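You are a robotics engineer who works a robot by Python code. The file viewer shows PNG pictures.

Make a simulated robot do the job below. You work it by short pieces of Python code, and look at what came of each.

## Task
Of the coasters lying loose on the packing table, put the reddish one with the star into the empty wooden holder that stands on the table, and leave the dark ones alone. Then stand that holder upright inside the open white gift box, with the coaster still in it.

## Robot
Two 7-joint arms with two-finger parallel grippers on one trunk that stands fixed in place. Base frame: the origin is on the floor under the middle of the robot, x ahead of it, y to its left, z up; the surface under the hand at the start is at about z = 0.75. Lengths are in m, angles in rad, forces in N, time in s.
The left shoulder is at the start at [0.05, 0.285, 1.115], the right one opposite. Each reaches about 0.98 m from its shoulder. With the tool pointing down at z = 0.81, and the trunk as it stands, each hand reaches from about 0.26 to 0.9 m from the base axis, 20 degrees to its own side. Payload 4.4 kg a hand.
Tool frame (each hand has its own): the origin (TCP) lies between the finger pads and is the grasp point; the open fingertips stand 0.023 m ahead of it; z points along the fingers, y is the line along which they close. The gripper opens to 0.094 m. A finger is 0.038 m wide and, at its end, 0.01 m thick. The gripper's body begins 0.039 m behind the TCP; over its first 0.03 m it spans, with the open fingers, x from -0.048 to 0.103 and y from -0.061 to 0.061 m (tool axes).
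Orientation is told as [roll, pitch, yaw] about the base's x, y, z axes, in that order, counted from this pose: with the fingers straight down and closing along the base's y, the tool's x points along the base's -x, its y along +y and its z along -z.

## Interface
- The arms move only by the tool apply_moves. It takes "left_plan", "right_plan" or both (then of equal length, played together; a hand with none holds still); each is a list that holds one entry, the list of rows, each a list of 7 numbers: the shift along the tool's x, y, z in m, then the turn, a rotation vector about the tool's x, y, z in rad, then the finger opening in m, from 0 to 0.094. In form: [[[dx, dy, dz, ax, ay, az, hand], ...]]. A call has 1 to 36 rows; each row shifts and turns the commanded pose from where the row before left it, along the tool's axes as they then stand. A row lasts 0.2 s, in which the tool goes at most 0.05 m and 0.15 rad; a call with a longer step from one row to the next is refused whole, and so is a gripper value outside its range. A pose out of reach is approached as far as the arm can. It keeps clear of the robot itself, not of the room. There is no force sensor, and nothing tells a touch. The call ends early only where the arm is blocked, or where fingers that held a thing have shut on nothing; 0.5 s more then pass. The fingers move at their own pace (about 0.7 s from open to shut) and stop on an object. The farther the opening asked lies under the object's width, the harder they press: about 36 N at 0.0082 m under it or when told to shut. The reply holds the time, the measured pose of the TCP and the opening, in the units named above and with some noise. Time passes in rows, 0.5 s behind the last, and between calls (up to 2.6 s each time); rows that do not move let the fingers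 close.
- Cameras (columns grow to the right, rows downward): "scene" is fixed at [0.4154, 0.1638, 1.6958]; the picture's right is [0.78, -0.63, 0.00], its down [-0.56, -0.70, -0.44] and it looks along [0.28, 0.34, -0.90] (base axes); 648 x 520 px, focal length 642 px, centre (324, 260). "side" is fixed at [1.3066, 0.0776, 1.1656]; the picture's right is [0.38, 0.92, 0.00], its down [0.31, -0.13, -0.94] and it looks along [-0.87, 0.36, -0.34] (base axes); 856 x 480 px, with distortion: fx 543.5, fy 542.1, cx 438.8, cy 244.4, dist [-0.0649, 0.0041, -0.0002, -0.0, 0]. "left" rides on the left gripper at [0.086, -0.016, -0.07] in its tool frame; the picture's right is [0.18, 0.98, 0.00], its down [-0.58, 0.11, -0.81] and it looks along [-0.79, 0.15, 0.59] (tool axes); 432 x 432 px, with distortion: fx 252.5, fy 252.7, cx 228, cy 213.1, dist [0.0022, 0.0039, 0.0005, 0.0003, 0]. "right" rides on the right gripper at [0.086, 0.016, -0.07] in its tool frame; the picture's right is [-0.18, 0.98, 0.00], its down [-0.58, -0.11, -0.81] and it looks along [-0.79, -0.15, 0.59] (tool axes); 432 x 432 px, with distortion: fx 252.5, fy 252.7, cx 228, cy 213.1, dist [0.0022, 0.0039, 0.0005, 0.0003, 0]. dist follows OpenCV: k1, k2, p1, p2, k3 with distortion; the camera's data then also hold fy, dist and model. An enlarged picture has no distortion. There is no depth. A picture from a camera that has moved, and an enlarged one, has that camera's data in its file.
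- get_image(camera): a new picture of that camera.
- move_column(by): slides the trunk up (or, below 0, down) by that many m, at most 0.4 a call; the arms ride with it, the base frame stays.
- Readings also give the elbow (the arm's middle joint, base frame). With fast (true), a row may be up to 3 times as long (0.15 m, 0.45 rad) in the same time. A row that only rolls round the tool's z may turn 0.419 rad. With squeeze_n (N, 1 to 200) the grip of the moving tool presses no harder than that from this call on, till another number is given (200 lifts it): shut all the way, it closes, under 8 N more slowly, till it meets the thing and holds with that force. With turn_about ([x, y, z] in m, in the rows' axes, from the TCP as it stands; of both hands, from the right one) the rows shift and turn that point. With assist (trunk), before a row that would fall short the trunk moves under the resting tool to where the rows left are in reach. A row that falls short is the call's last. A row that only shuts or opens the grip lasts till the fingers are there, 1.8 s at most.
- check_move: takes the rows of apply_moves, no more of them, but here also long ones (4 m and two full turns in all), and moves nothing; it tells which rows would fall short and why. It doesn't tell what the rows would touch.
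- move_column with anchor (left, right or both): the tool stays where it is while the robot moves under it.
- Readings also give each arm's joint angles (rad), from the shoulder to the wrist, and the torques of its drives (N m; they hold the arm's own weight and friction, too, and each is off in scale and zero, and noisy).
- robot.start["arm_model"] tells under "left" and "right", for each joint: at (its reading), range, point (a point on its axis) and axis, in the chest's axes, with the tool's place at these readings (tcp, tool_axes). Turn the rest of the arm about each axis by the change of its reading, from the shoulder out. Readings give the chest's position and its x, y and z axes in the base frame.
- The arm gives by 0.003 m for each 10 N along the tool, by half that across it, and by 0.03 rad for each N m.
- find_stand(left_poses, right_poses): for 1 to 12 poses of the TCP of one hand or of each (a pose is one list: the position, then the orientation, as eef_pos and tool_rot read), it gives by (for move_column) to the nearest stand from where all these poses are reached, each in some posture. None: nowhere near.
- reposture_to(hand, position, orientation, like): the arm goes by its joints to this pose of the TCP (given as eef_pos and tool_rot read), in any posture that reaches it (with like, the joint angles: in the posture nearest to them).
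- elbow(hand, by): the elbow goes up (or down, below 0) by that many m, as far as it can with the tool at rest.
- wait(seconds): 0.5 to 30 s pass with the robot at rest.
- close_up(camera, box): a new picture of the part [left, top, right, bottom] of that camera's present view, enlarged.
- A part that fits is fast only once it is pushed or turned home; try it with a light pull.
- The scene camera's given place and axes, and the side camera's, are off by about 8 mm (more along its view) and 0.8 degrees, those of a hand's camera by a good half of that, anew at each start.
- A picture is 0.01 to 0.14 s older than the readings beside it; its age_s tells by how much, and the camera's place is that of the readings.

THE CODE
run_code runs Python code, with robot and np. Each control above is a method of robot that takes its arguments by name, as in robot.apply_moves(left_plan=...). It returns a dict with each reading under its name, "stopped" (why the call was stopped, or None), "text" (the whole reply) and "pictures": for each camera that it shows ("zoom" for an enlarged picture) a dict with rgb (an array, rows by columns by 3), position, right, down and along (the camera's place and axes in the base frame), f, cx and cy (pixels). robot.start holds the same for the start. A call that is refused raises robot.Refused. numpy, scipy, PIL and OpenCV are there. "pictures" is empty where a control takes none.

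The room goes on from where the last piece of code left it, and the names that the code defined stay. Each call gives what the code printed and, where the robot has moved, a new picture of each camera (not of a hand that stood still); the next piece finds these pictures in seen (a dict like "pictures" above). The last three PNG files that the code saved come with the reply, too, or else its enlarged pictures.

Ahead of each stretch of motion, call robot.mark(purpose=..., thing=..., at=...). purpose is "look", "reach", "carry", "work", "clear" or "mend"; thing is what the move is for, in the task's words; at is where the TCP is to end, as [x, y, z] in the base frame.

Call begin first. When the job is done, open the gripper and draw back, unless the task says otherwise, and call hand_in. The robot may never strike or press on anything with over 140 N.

Request:
begin()

```text
The code runs in /workdir/runs/start0.
time_s: 0.0
left_eef_pos: [0.355, 0.4893, 1.1134]
left_tool_rot: [0.0, 0.001, 0.0]
left_gripper_width: 0.0941
left_joint angles: [0.452, 1.97, -0.202, 2.225, 2.023, -1.566, 0.522]
left_joint torques: [6.94, 17.78, 7.91, -4.06, 0.16, -0.01, 0.05]
left_elbow: [-0.0005, 0.6734, 1.2654]
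right_eef_pos: [0.5019, 0.0972, 1.0513]
right_tool_rot: [0.0, -0.001, -0.001]
right_gripper_width: 0.0941
right_joint angles: [1.566, 0.058, -1.33, 1.6, -1.569, 1.812, -1.6]
right_joint torques: [30.52, -2.4, 16.57, 0.37, 0.28, 0.08, 0.04]
right_elbow: [0.4712, -0.2909, 1.1184]
trunk travel left (down, up): [-0.195, 0.369]
chest position: [0.0005, -0.0015, 1.1162]
chest axes: [[1.0, 0.0, 0.0], [0.0, 1.0, 0.0], [0.0, 0.0, 1.0]]
at 0 s; pictures: scene, right, left, side
```

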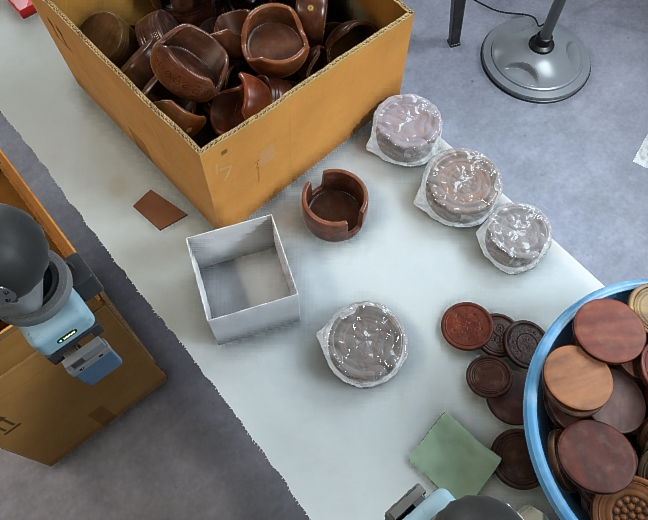

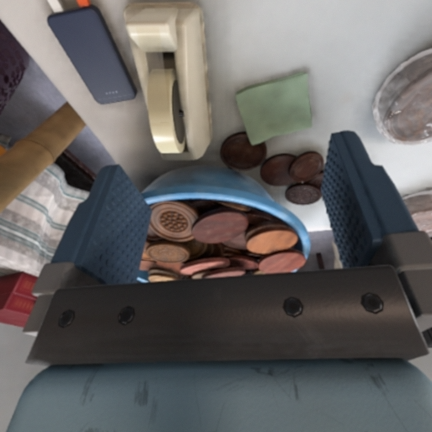

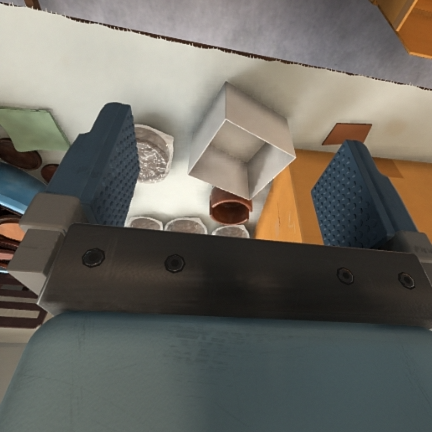

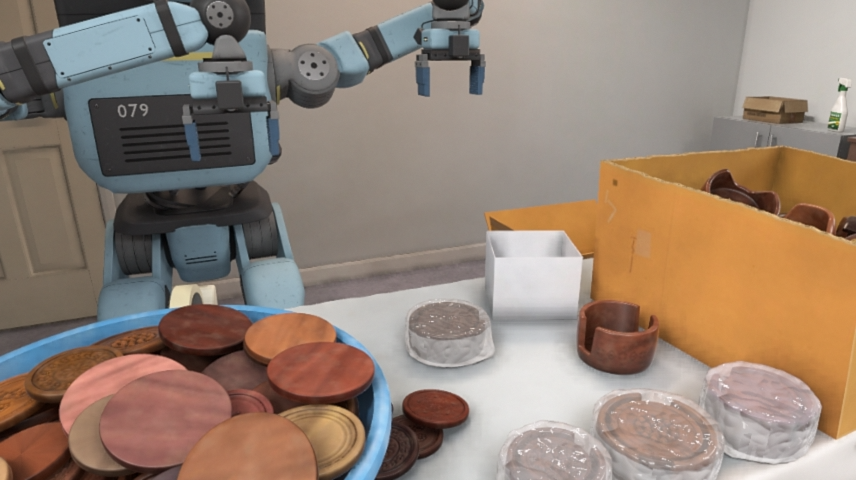

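```python
from PIL import Image
print(robot.start.keys())
print(robot.start['arm_model'])
for k,v in robot.start['pictures'].items():
    print(k,{a:b for a,b in v.items() if a!='rgb'})
Z={}
def zoom(cam,box,name):
    r=robot.close_up(camera=cam,box=box)
    p=r['pictures']['zoom']; Z[name]=p
    Image.fromarray(p['rgb']).save(name+'.png')
    print(name,p['rgb'].shape,{a:b for a,b in p.items() if a!='rgb'})
    return p
zoom('scene',[430,285,560,415],'s_co')
zoom('side',[360,360,500,480],'d_co')
zoom('scene',[280,150,390,260],'s_ho')
```

```text
dict_keys(['stopped', 'text', 'time_s', 'left_eef_pos', 'left_tool_rot', 'left_gripper_width', 'left_joint angles', 'left_joint torques', 'left_elbow', 'right_eef_pos', 'right_tool_rot', 'right_gripper_width', 'right_joint angles', 'right_joint torques', 'right_elbow', 'trunk travel left (down, up)', 'chest position', 'chest axes', 'pictures', 'arm_model'])
{'left': {'at': [0.45274, 1.96978, -0.20281, 2.22529, 2.02214, -1.56591, 0.5215], 'range': [[-1.15192, 2.96706], [-0.40143, 2.56563], [-2.56563, 2.56563], [0.03491, 2.51327], [-2.86234, 2.86234], [-2.00713, 2.00713], [-3.00197, 3.00197]], 'point': [[0.05, 0.2094, 0.0], [0.05, 0.285, 0.0], [0.0286, 0.4011, 0.044], [-0.0021, 0.6736, 0.1519], [0.1178, 0.6253, 0.16], [0.3536, 0.4896, 0.1586], [0.3536, 0.4896, 0.1036]], 'axis': [[0.0, -1.0, 0.0], [0.8992, 0.0, 0.4375], [0.1699, -0.9215, -0.3493], [0.2138, 0.3804, -0.8998], [-0.8667, 0.4989, 0.005], [-0.4989, -0.8667, -0.0001], [0.0, -0.0002, 1.0]], 'slides': [False, False, False, False, False, False, False], 'tcp': [0.3536, 0.4896, -0.0034], 'tool_axes': [[-1.0, 0.0007, 0.0], [0.0007, 1.0, 0.0002], [0.0, 0.0002, -1.0]]}, 'right': {'at': [1.56521, 0.05812, -1.32959, 1.60029, -1.5694, 1.81165, -1.59959], 'range': [[-1.15192, 2.96706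], [-0.40143, 2.56563], [-2.56563, 2.56563], [0.03491, 2.51327], [-2.86234, 2.86234], [-2.00713, 2.00713], [-3.00197, 3.00197]], 'point': [[0.05, -0.2094, 0.0], [0.05, -0.285, 0.0], [0.1758, -0.2923, -0.0007], [0.4704, -0.29, 0.0024], [0.4941, -0.1664, 0.033], [0.5018, 0.0977, 0.0979], [0.5018, 0.0977, 0.0429]], 'axis': [[0.0, -1.0, 0.0], [-0.0056, 0.0, -1.0], [0.9983, -0.0582, -0.0056], [-0.0084, -0.2384, 0.9711], [0.0283, 0.9707, 0.2386], [-0.9996, 0.0292, 0.0], [0.0, 0.0, -1.0]], 'slides': [False, False, False, False, False, False, False], 'tcp': [0.5018, 0.0977, -0.0641], 'tool_axes': [[-1.0, 0.0003, 0.0], [0.0003, 1.0, 0.0], [0.0, 0.0, -1.0]]}}
scene {'position': array([0.4154, 0.1638, 1.6958]), 'right': array([ 0.7791, -0.6269,  0.    ]), 'down': array([-0.5626, -0.6992, -0.441 ]), 'along': array([ 0.2765,  0.3436, -0.8975]), 'f': 642.5, 'cx': 324.0, 'cy': 260.0, 'age_s': 0.034}
right {'position': array([0.415 , 0.1142, 1.1207]), 'right': array([ 1.842e-01,  9.828e-01, -4.000e-04]), 'down': array([ 0.582 , -0.1088,  0.8059]), 'along': array([ 0.7921, -0.1488, -0.5921]), 'f': 252.5, 'cx': 228.0, 'cy': 213.1, 'fy': 252.7, 'dist': array([0.0022, 0.0039, 0.0005, 0.0003, 0.    ]), 'model': 'radial', 'age_s': 0.048}
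left {'position': array([0.2689, 0.4717, 1.1812]), 'right': array([-1.820e-01,  9.833e-01,  6.000e-04]), 'down': array([0.5827, 0.1074, 0.8055]), 'along': array([ 0.792 ,  0.147 , -0.5925]), 'f': 252.5, 'cx': 228.0, 'cy': 213.1, 'fy': 252.7, 'dist': array([0.0022, 0.0039, 0.0005, 0.0003, 0.    ]), 'model': 'radial', 'age_s': 0.027}
side {'position': array([1.3066, 0.0776, 1.1656]), 'right': array([0.3811, 0.9245, 0.    ]), 'down': array([ 0.3098, -0.1277, -0.9422]), 'along': array([-0.8711,  0.3591, -0.3351]), 'f': 543.5, 'cx': 438.8, 'cy': 244.4, 'fy': 542.1, 'dist': array([-0.0649,  0.0041, -0.0002, -0.    ,  0.    ]), 'model': 'radial', 'age_s': 0.043}
s_co (520, 648, 3) {'position': array([0.4154, 0.1638, 1.6958]), 'right': array([ 0.7791, -0.6269,  0.    ]), 'down': array([-0.5626, -0.6992, -0.441 ]), 'along': array([ 0.2765,  0.3436, -0.8975]), 'f': 2569.8, 'cx': -360.0, 'cy': -100.0, 'age_s': 0.034}
d_co (479, 856, 3) {'position': array([1.3066, 0.0776, 1.1656]), 'right': array([0.3811, 0.9245, 0.    ]), 'down': array([ 0.3098, -0.1277, -0.9422]), 'along': array([-0.8711,  0.3591, -0.3351]), 'f': 2111.5, 'cx': 462.7, 'cy': -451.7, 'age_s': 0.043}
s_ho (520, 648, 3) {'position': array([0.4154, 0.1638, 1.6958]), 'right': array([ 0.7791, -0.6269,  0.    ]), 'down': array([-0.5626, -0.6992, -0.441 ]), 'along': array([ 0.2765,  0.3436, -0.8975]), 'f': 3037.1, 'cx': 272.0, 'cy': 520.0, 'age_s': 0.034}
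at 0 s; pictures: s_co.png, d_co.png, s_ho.png
```

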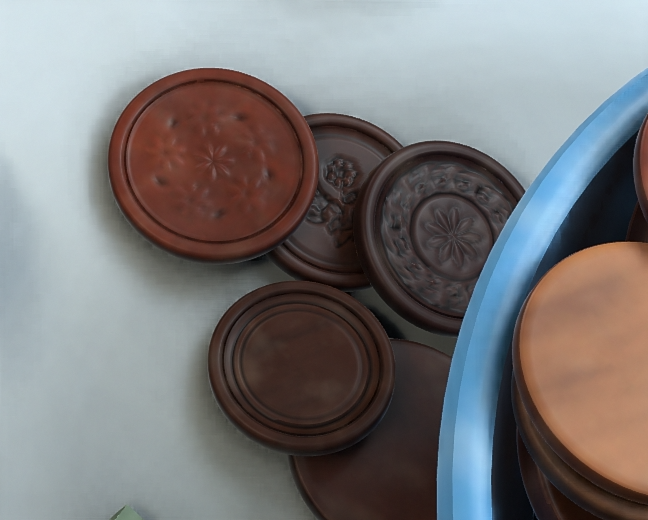

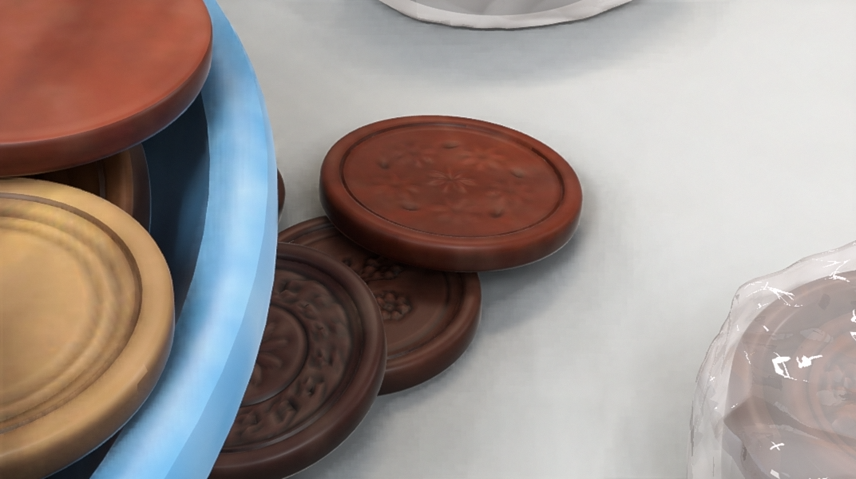

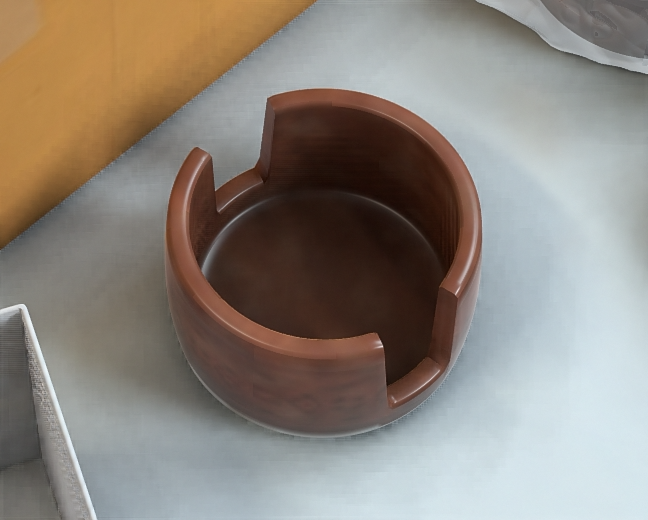

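```python
zoom('side',[555,280,675,390],'d_ho')
zoom('scene',[170,200,320,355],'s_bx')
zoom('side',[470,215,600,335],'d_bx')
```

```text
d_ho (479, 856, 3) {'position': array([1.3066, 0.0776, 1.1656]), 'right': array([0.3811, 0.9245, 0.    ]), 'down': array([ 0.3098, -0.1277, -0.9422]), 'along': array([-0.8711,  0.3591, -0.3351]), 'f': 2307.9, 'cx': -330.0, 'cy': -152.0, 'age_s': 0.043}
s_bx (520, 648, 3) {'position': array([0.4154, 0.1638, 1.6958]), 'right': array([ 0.7791, -0.6269,  0.    ]), 'down': array([-0.5626, -0.6992, -0.441 ]), 'along': array([ 0.2765,  0.3436, -0.8975]), 'f': 2155.3, 'cx': 589.0, 'cy': 201.3, 'age_s': 0.034}
d_bx (479, 856, 3) {'position': array([1.3066, 0.0776, 1.1656]), 'right': array([0.3811, 0.9245, 0.    ]), 'down': array([ 0.3098, -0.1277, -0.9422]), 'along': array([-0.8711,  0.3591, -0.3351]), 'f': 2148.1, 'cx': 45.3, 'cy': 117.1, 'age_s': 0.043}
at 0 s; pictures: d_ho.png, s_bx.png, d_bx.png
```

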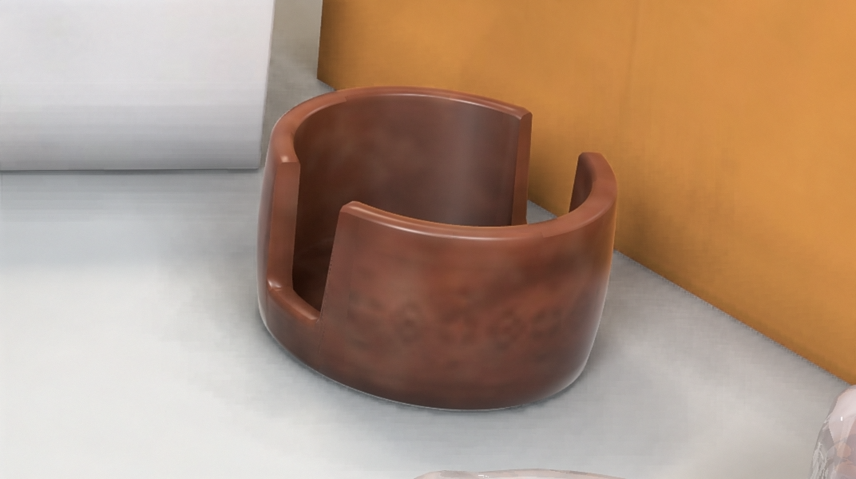

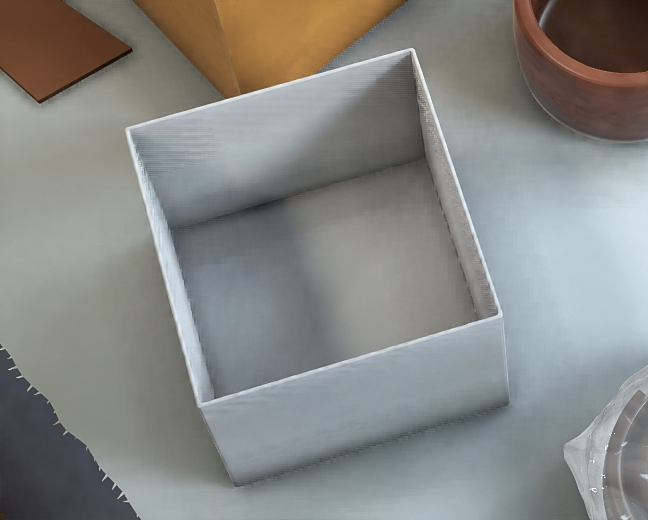

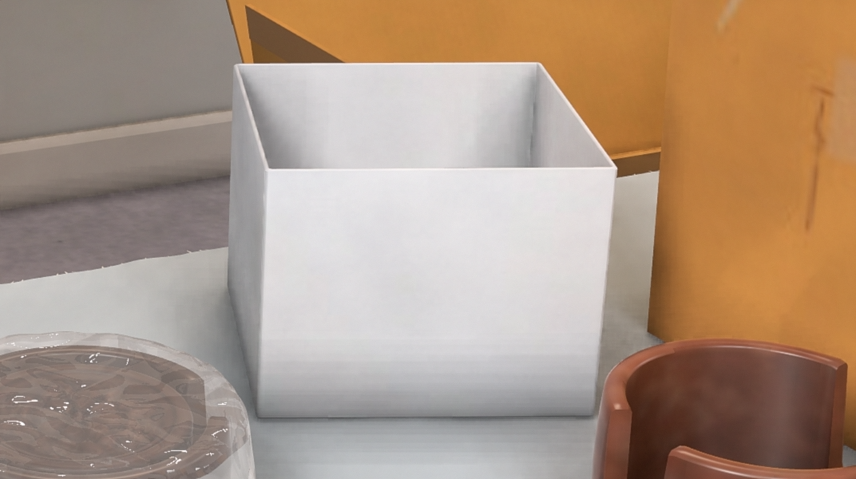

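```python
import cv2
from scipy.optimize import least_squares
from scipy.spatial.transform import Rotation as Rot
np.set_printoptions(precision=4,suppress=True)
def ray(p,u,v):
    fy=p.get('fy',p['f'])
    if 'dist' in p and p['dist'] is not None:
        K=np.array([[p['f'],0,p['cx']],[0,fy,p['cy']],[0,0,1.]])
        x,y=cv2.undistortPoints(np.array([[[u,v]]],float),K,np.array(p['dist'],float))[0,0]
    else:
        x,y=(u-p['cx'])/p['f'],(v-p['cy'])/fy
    d=np.array(p['along'])+x*np.array(p['right'])+y*np.array(p['down'])
    return np.array(p['position'],float),d/np.linalg.norm(d)
def proj(p,X):
    X=np.atleast_2d(X)-np.array(p['position'])
    z=X@np.array(p['along']); x=X@np.array(p['right'])/z; y=X@np.array(p['down'])/z
    if 'dist' in p and p['dist'] is not None:
        k1,k2,p1,p2,k3=p['dist']; r2=x*x+y*y; s=1+k1*r2+k2*r2*r2+k3*r2**3
        x,y=x*s+2*p1*x*y+p2*(r2+2*x*x),y*s+p1*(r2+2*y*y)+2*p2*x*y
    return np.stack([p['cx']+p['f']*x,p['cy']+p.get('fy',p['f'])*y],1)
def tri(obs):
    A=np.zeros((3,3));b=np.zeros(3);R=[]
    for p,u,v in obs:
        o,d=ray(p,u,v);M=np.eye(3)-np.outer(d,d);A+=M;b+=M@o;R.append((M,o))
    X=np.linalg.solve(A,b)
    return X,[round(float(np.linalg.norm(M@(X-o))),4) for M,o in R]
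def onz(p,u,v,z):
    o,d=ray(p,u,v);return o+d*(z-o[2])/d[2]
s,d=Z['s_bx'],Z['d_bx']
for n,a,b in [('A',(127,129),(540,63)),('B',(412,49),(615,167)),('C',(501,315),(268,169)),('D',(199,406),(236,65)),('Cb',(508,404),(258,417))]:
    print(n,tri([(s,*a),(d,*b)]))
s,d=Z['s_ho'],Z['d_ho']
for n,a,b in [('n1',(270,97),(580,153)),('n2',(197,148),(532,113)),('n3',(377,333),(298,162)),('n4',(457,294),(342,208))]:
    print(n,tri([(s,*a),(d,*b)]))
print('star',tri([(Z['s_co'],214,161),(Z['d_co'],448,181)]))
for k in ['left','right']:
    Image.fromarray(robot.start['pictures'][k]['rgb']).resize((1080,1080),Image.LANCZOS).save(k+'0.png')
zoom('left',[170,70,330,230],'l_bx');zoom('right',[210,100,340,230],'r_co')
```

```text
A (array([0.5366, 0.6373, 0.8625]), [0.0001, 0.0001])
B (array([0.6576, 0.5904, 0.8622]), [0.0011, 0.0011])
C (array([0.609 , 0.4622, 0.8632]), [0.0021, 0.0021])
D (array([0.4878, 0.5091, 0.8632]), [0.0009, 0.0009])
Cb (array([0.6091, 0.4629, 0.7542]), [0.0031, 0.0031])
n1 (array([0.7859, 0.6241, 0.8149]), [0.0046, 0.0046])
n2 (array([0.7556, 0.6274, 0.8137]), [0.0014, 0.0014])
n3 (array([0.7563, 0.5307, 0.8147]), [0.0026, 0.0026])
n4 (array([0.7867, 0.5252, 0.8142]), [0.003, 0.003])
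star (array([0.8013, 0.288 , 0.7665]), [0.0067, 0.0067])
l_bx (432, 432, 3) {'position': array([0.2689, 0.4717, 1.1812]), 'right': array([-0.182 ,  0.9833,  0.0006]), 'down': array([0.5827, 0.1074, 0.8055]), 'along': array([ 0.792 ,  0.147 , -0.5925]), 'f': 682.2, 'cx': 156.7, 'cy': 386.2, 'age_s': 0.027}
r_co (432, 432, 3) {'position': array([0.415 , 0.1142, 1.1207]), 'right': array([ 0.1842,  0.9828, -0.0004]), 'down': array([ 0.582 , -0.1088,  0.8059]), 'along': array([ 0.7921, -0.1488, -0.5921]), 'f': 839.3, 'cx': 59.9, 'cy': 375.7, 'age_s': 0.048}
at 0 s; pictures: right0.png, l_bx.png, r_co.png
```

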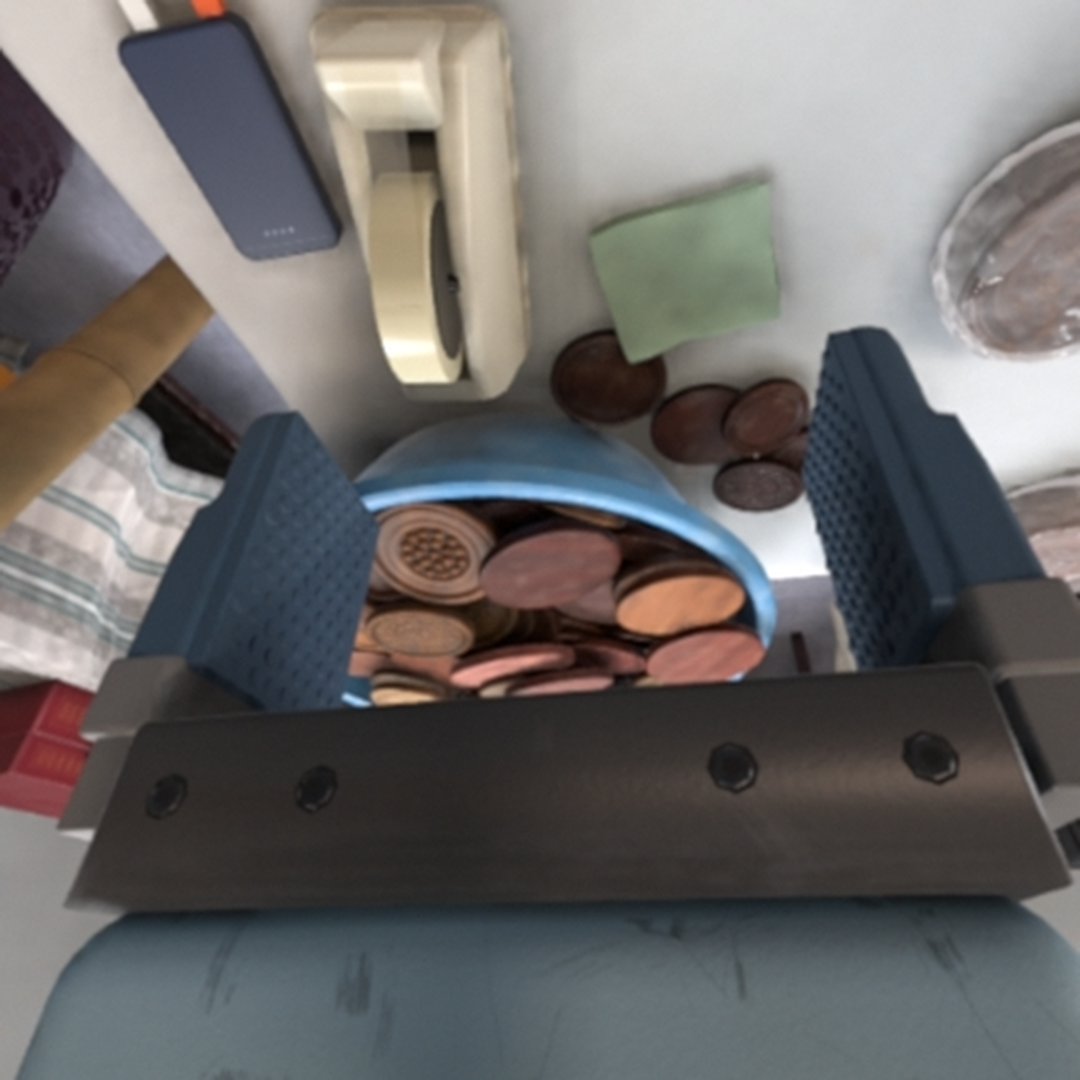

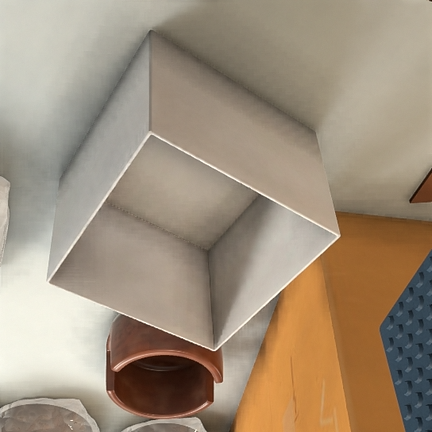

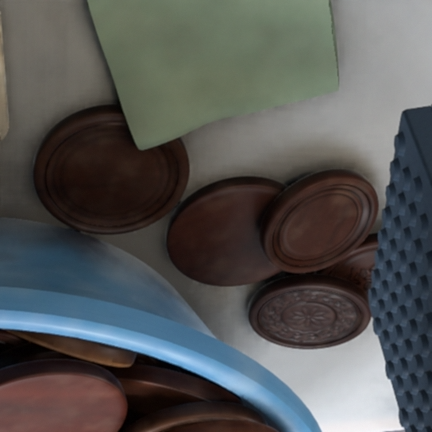

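```python
zoom('side',[395,0,505,105],'d_lg');zoom('side',[165,45,300,175],'d_rg');zoom('scene',[0,250,140,400],'s_lg')
```

```text
d_lg (479, 856, 3) {'position': array([1.3066, 0.0776, 1.1656]), 'right': array([0.3811, 0.9245, 0.    ]), 'down': array([ 0.3098, -0.1277, -0.9422]), 'along': array([-0.8711,  0.3591, -0.3351]), 'f': 2406.8, 'cx': 377.5, 'cy': 1100.6, 'age_s': 0.043}
d_rg (479, 856, 3) {'position': array([1.3066, 0.0776, 1.1656]), 'right': array([0.3811, 0.9245, 0.    ]), 'down': array([ 0.3098, -0.1277, -0.9422]), 'along': array([-0.8711,  0.3591, -0.3351]), 'f': 1925.8, 'cx': 1172.9, 'cy': 726.9, 'age_s': 0.043}
s_lg (520, 648, 3) {'position': array([0.4154, 0.1638, 1.6958]), 'right': array([ 0.7791, -0.6269,  0.    ]), 'down': array([-0.5626, -0.6992, -0.441 ]), 'along': array([ 0.2765,  0.3436, -0.8975]), 'f': 2227.2, 'cx': 1123.2, 'cy': 34.7, 'age_s': 0.034}
at 0 s; pictures: d_lg.png, d_rg.png, s_lg.png
```

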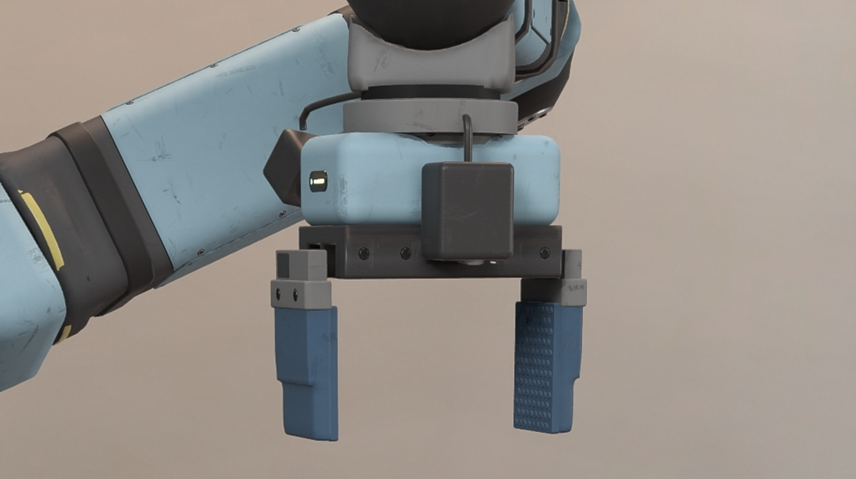

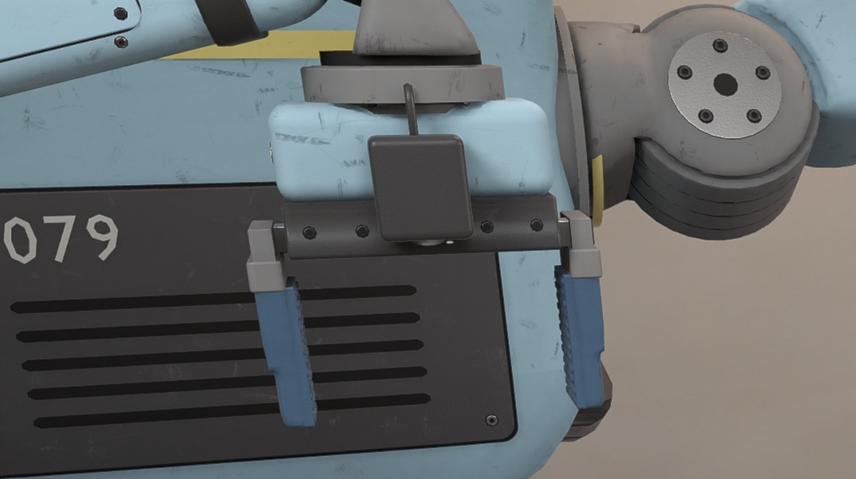

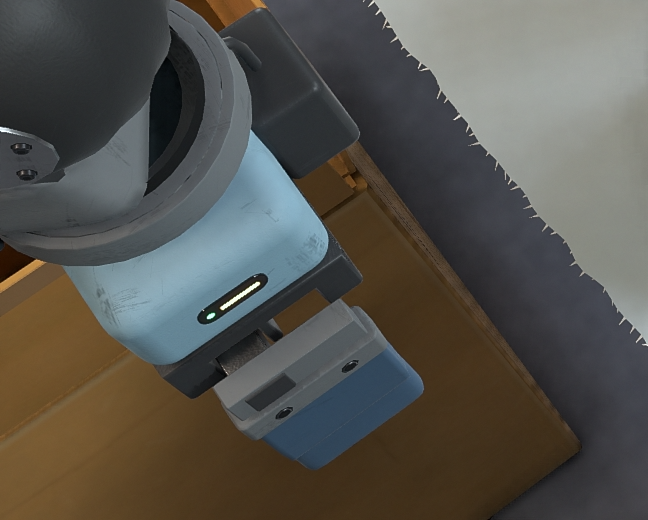

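```python
zoom('scene',[290,162,380,248],'s_ho6');zoom('side',[570,297,665,377],'d_ho6');zoom('left',[195,168,267,240],'l_ho6')
def up(name,k=2):
    im=Image.fromarray(Z[name]['rgb']);im.resize((im.width*k,im.height*k),Image.BICUBIC).save(name+'.png')
for n in ['s_ho6','d_ho6','l_ho6']:up(n)
```

```text
s_ho6 (520, 648, 3) {'position': array([0.4154, 0.1638, 1.6958]), 'right': array([ 0.7791, -0.6269,  0.    ]), 'down': array([-0.5626, -0.6992, -0.441 ]), 'along': array([ 0.2765,  0.3436, -0.8975]), 'f': 3884.6, 'cx': 257.5, 'cy': 592.6, 'age_s': 0.034}
d_ho6 (479, 856, 3) {'position': array([1.3066, 0.0776, 1.1656]), 'right': array([0.3811, 0.9245, 0.    ]), 'down': array([ 0.3098, -0.1277, -0.9422]), 'along': array([-0.8711,  0.3591, -0.3351]), 'f': 3174.0, 'cx': -627.9, 'cy': -309.6, 'age_s': 0.043}
l_ho6 (432, 432, 3) {'position': array([0.2689, 0.4717, 1.1812]), 'right': array([-0.182 ,  0.9833,  0.0006]), 'down': array([0.5827, 0.1074, 0.8055]), 'along': array([ 0.792 ,  0.147 , -0.5925]), 'f': 1514.1, 'cx': 197.9, 'cy': 270.3, 'age_s': 0.027}
at 0 s; pictures: s_ho6.png, d_ho6.png, l_ho6.png
```

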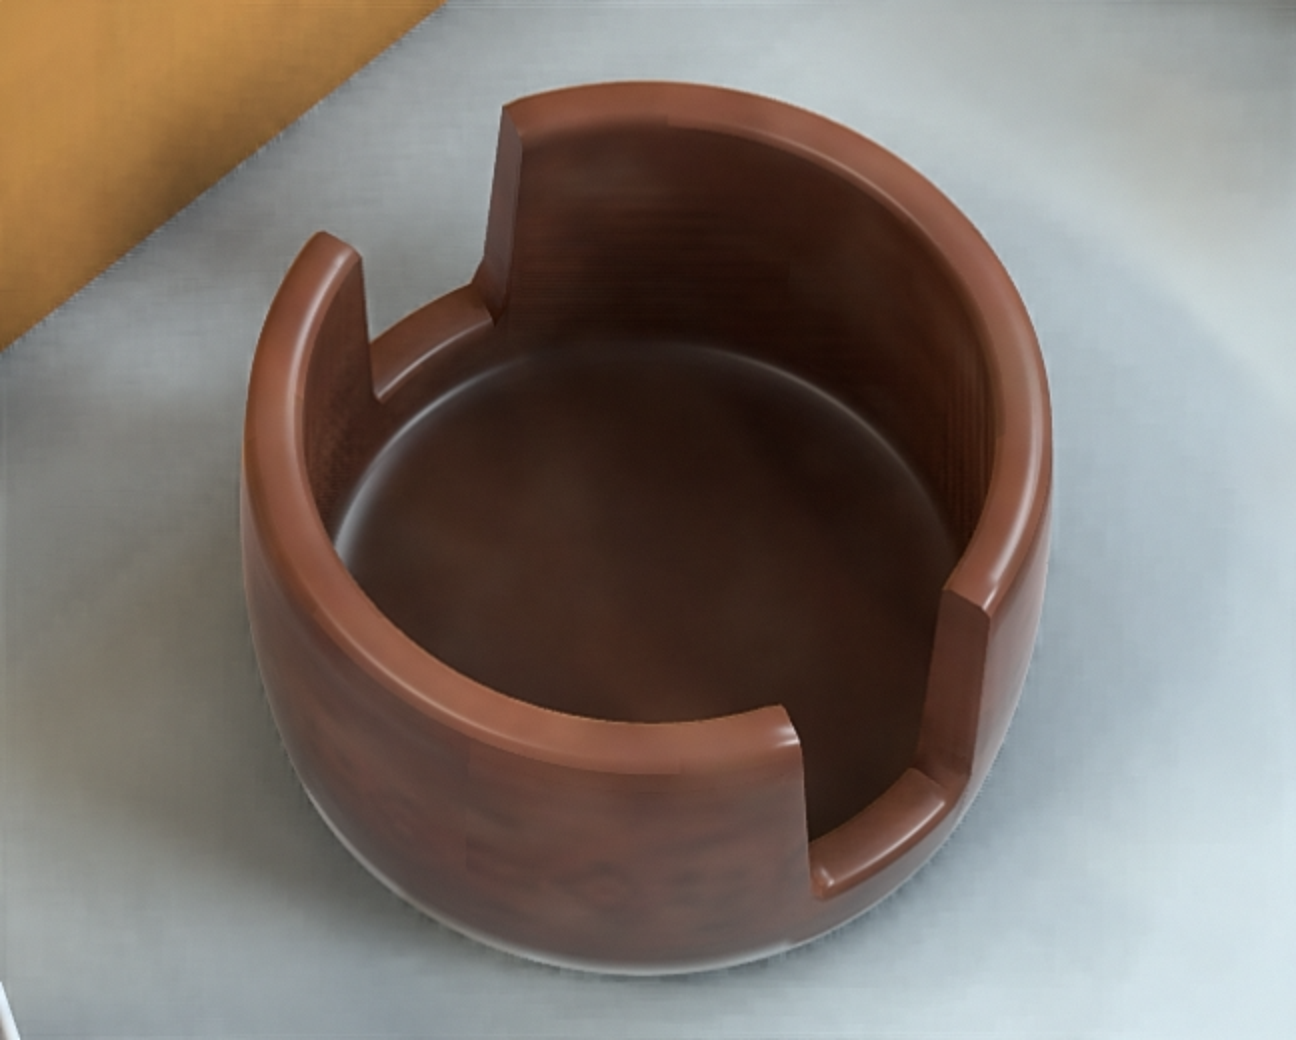

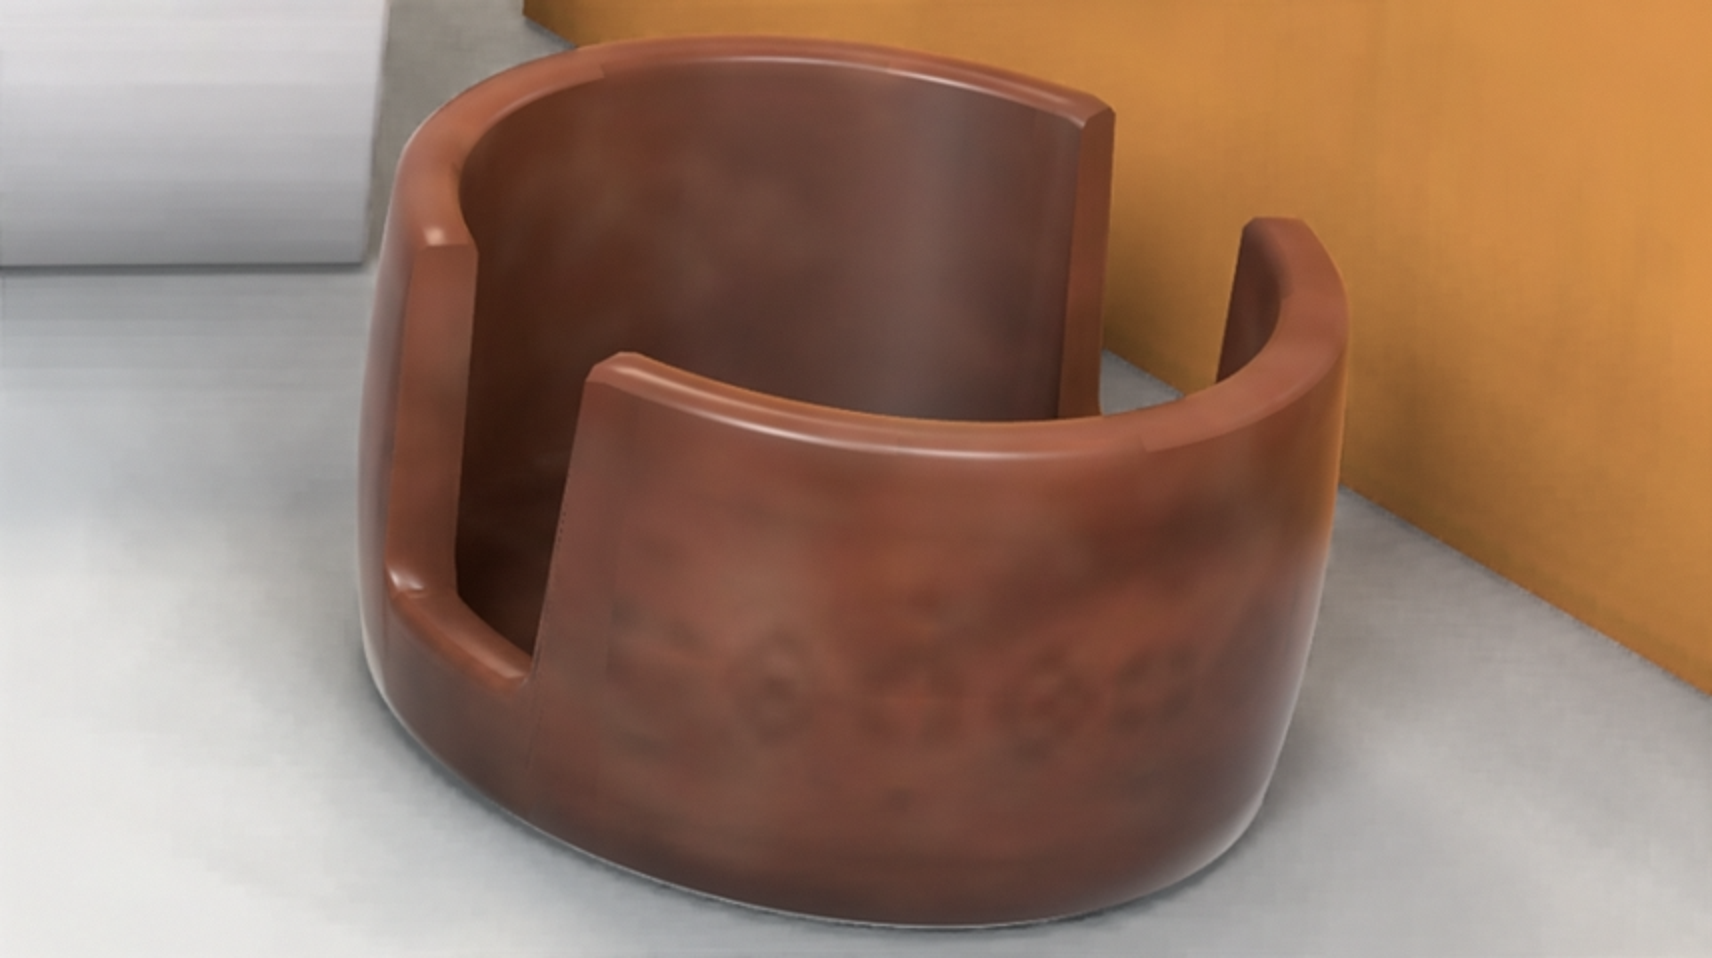

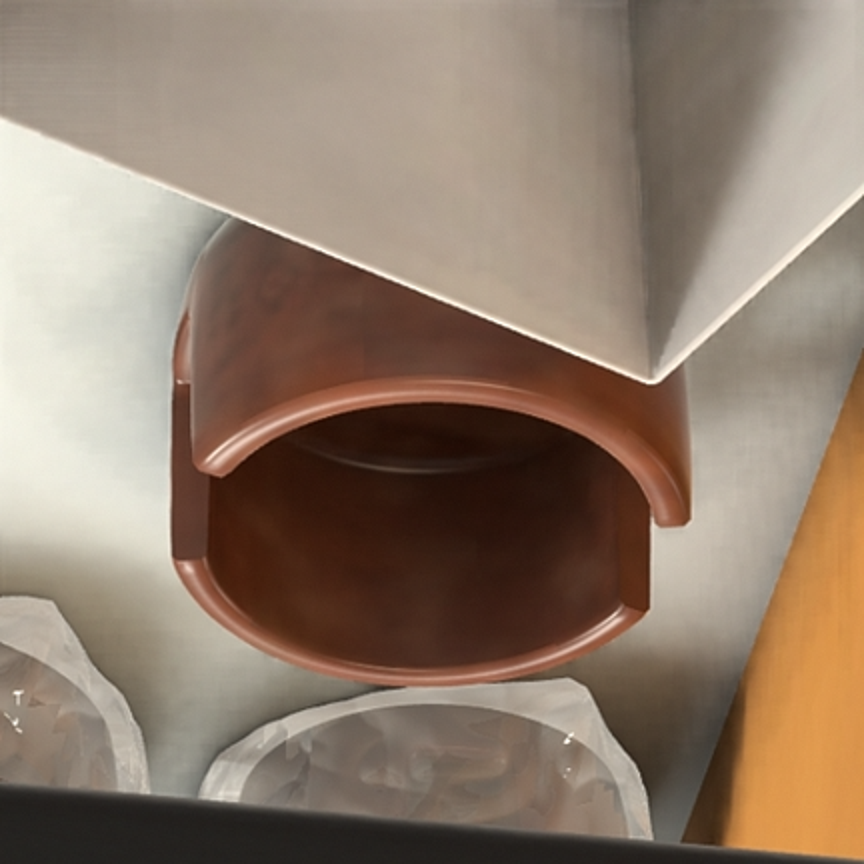

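```python
zoom('scene',[430,290,520,376],'s_co6');zoom('side',[385,375,480,455],'d_co6');zoom('left',[180,75,305,205],'l_bx6')
for n in ['s_co6','d_co6','l_bx6']:up(n)
```

```text
s_co6 (520, 648, 3) {'position': array([0.4154, 0.1638, 1.6958]), 'right': array([ 0.7791, -0.6269,  0.    ]), 'down': array([-0.5626, -0.6992, -0.441 ]), 'along': array([ 0.2765,  0.3436, -0.8975]), 'f': 3884.6, 'cx': -589.0, 'cy': -181.4, 'age_s': 0.034}
d_co6 (479, 856, 3) {'position': array([1.3066, 0.0776, 1.1656]), 'right': array([0.3811, 0.9245, 0.    ]), 'down': array([ 0.3098, -0.1277, -0.9422]), 'along': array([-0.8711,  0.3591, -0.3351]), 'f': 3177.3, 'cx': 465.2, 'cy': -768.6, 'age_s': 0.043}
l_bx6 (432, 432, 3) {'position': array([0.2689, 0.4717, 1.1812]), 'right': array([-0.182 ,  0.9833,  0.0006]), 'down': array([0.5827, 0.1074, 0.8055]), 'along': array([ 0.792 ,  0.147 , -0.5925]), 'f': 839.9, 'cx': 167.7, 'cy': 458.9, 'age_s': 0.027}
at 0 s; pictures: s_co6.png, d_co6.png, l_bx6.png
```

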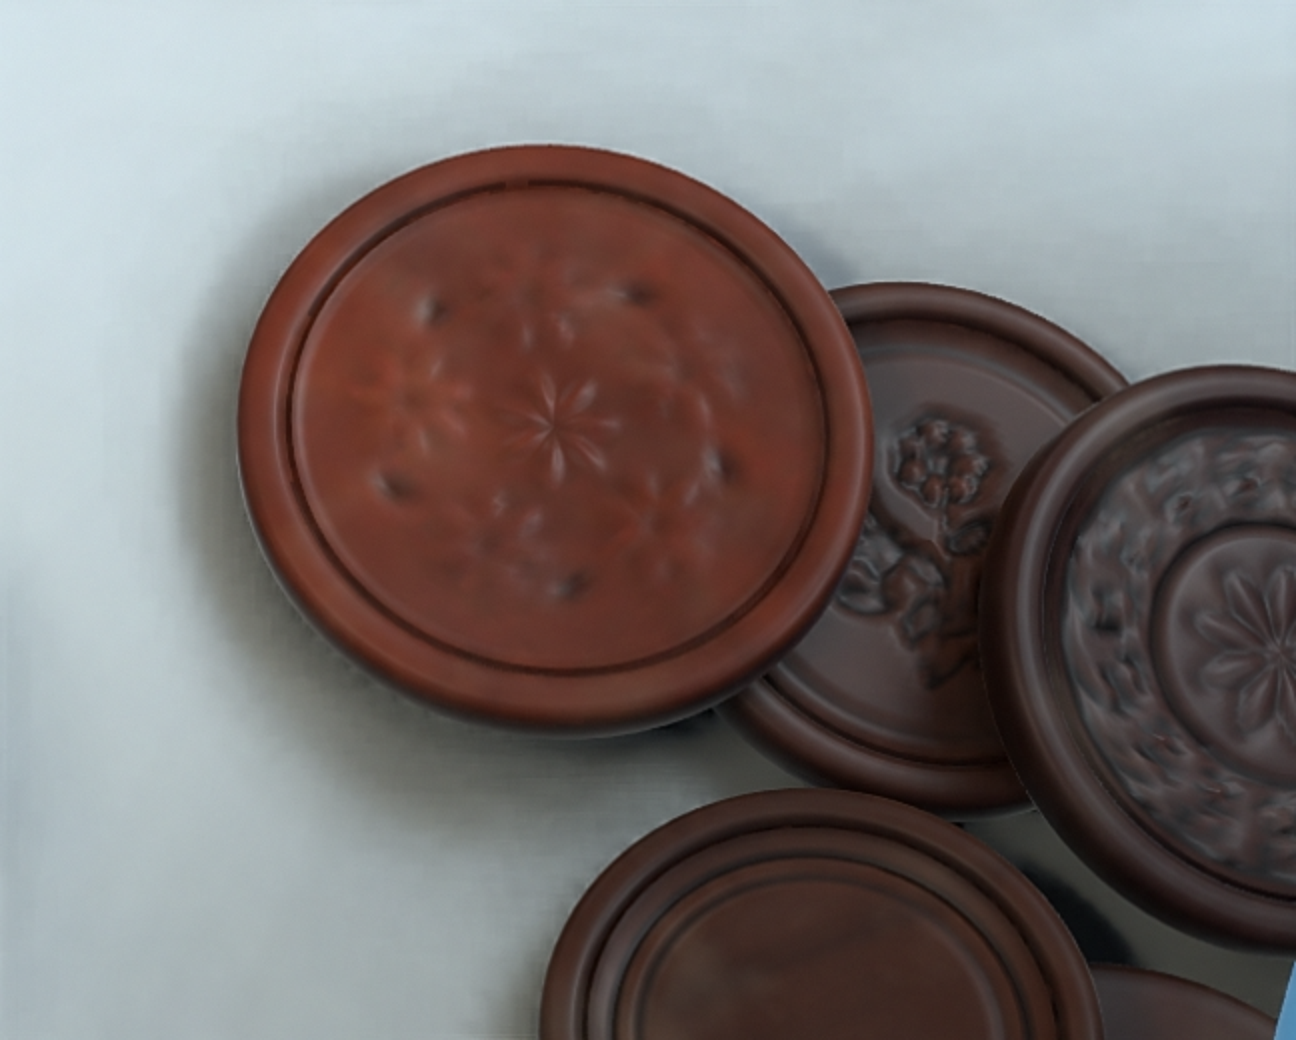

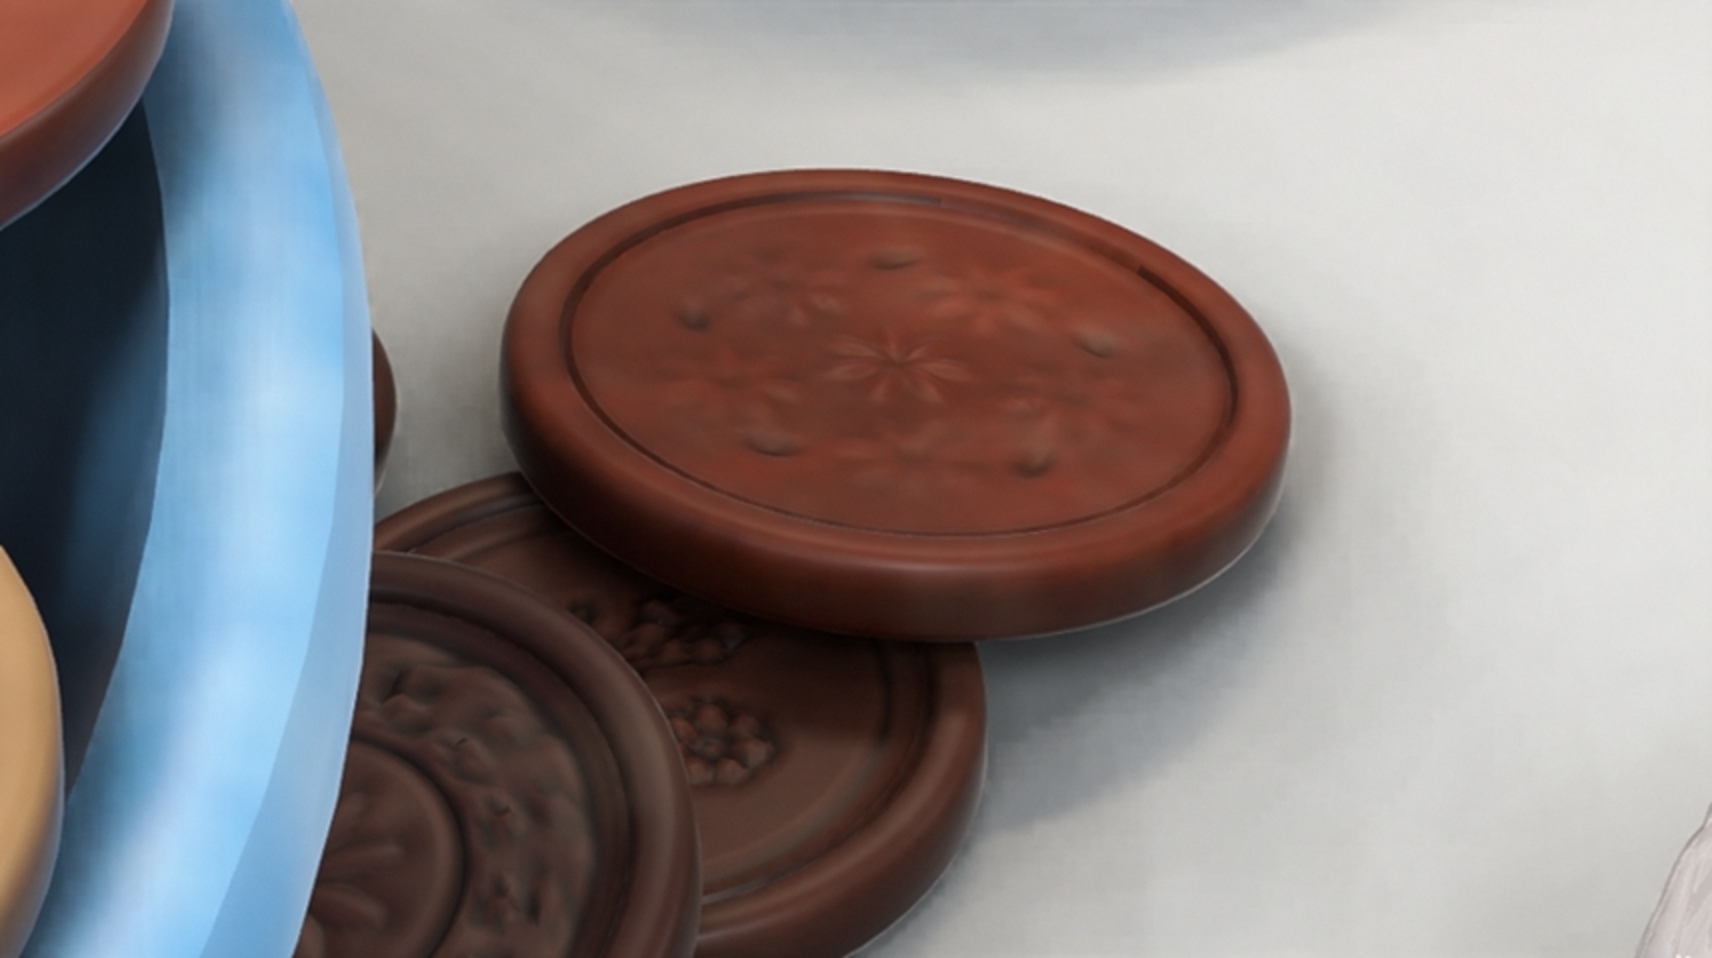

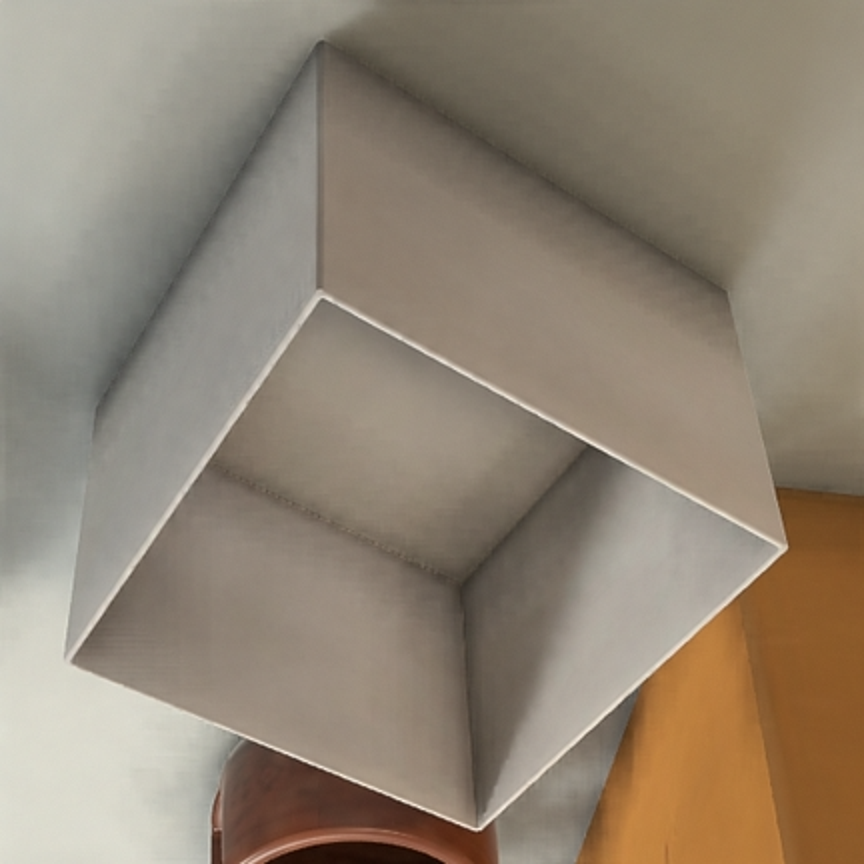

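```python
zoom('left',[20,90,170,240],'l_f1');zoom('left',[290,110,432,260],'l_f2');zoom('scene',[120,160,240,260],'s_card')
for n in ['l_f1','l_f2','s_card']:up(n)
```

```text
l_f1 (432, 432, 3) {'position': array([0.2689, 0.4717, 1.1812]), 'right': array([-0.182 ,  0.9833,  0.0006]), 'down': array([0.5827, 0.1074, 0.8055]), 'along': array([ 0.792 ,  0.147 , -0.5925]), 'f': 727.9, 'cx': 598.5, 'cy': 354.6, 'age_s': 0.027}
l_f2 (432, 432, 3) {'position': array([0.2689, 0.4717, 1.1812]), 'right': array([-0.182 ,  0.9833,  0.0006]), 'down': array([0.5827, 0.1074, 0.8055]), 'along': array([ 0.792 ,  0.147 , -0.5925]), 'f': 728.3, 'cx': -166.5, 'cy': 296.9, 'age_s': 0.027}
s_card (520, 648, 3) {'position': array([0.4154, 0.1638, 1.6958]), 'right': array([ 0.7791, -0.6269,  0.    ]), 'down': array([-0.5626, -0.6992, -0.441 ]), 'along': array([ 0.2765,  0.3436, -0.8975]), 'f': 3340.8, 'cx': 1072.8, 'cy': 520.0, 'age_s': 0.034}
at 0 s; pictures: l_f1.png, l_f2.png, s_card.png
```

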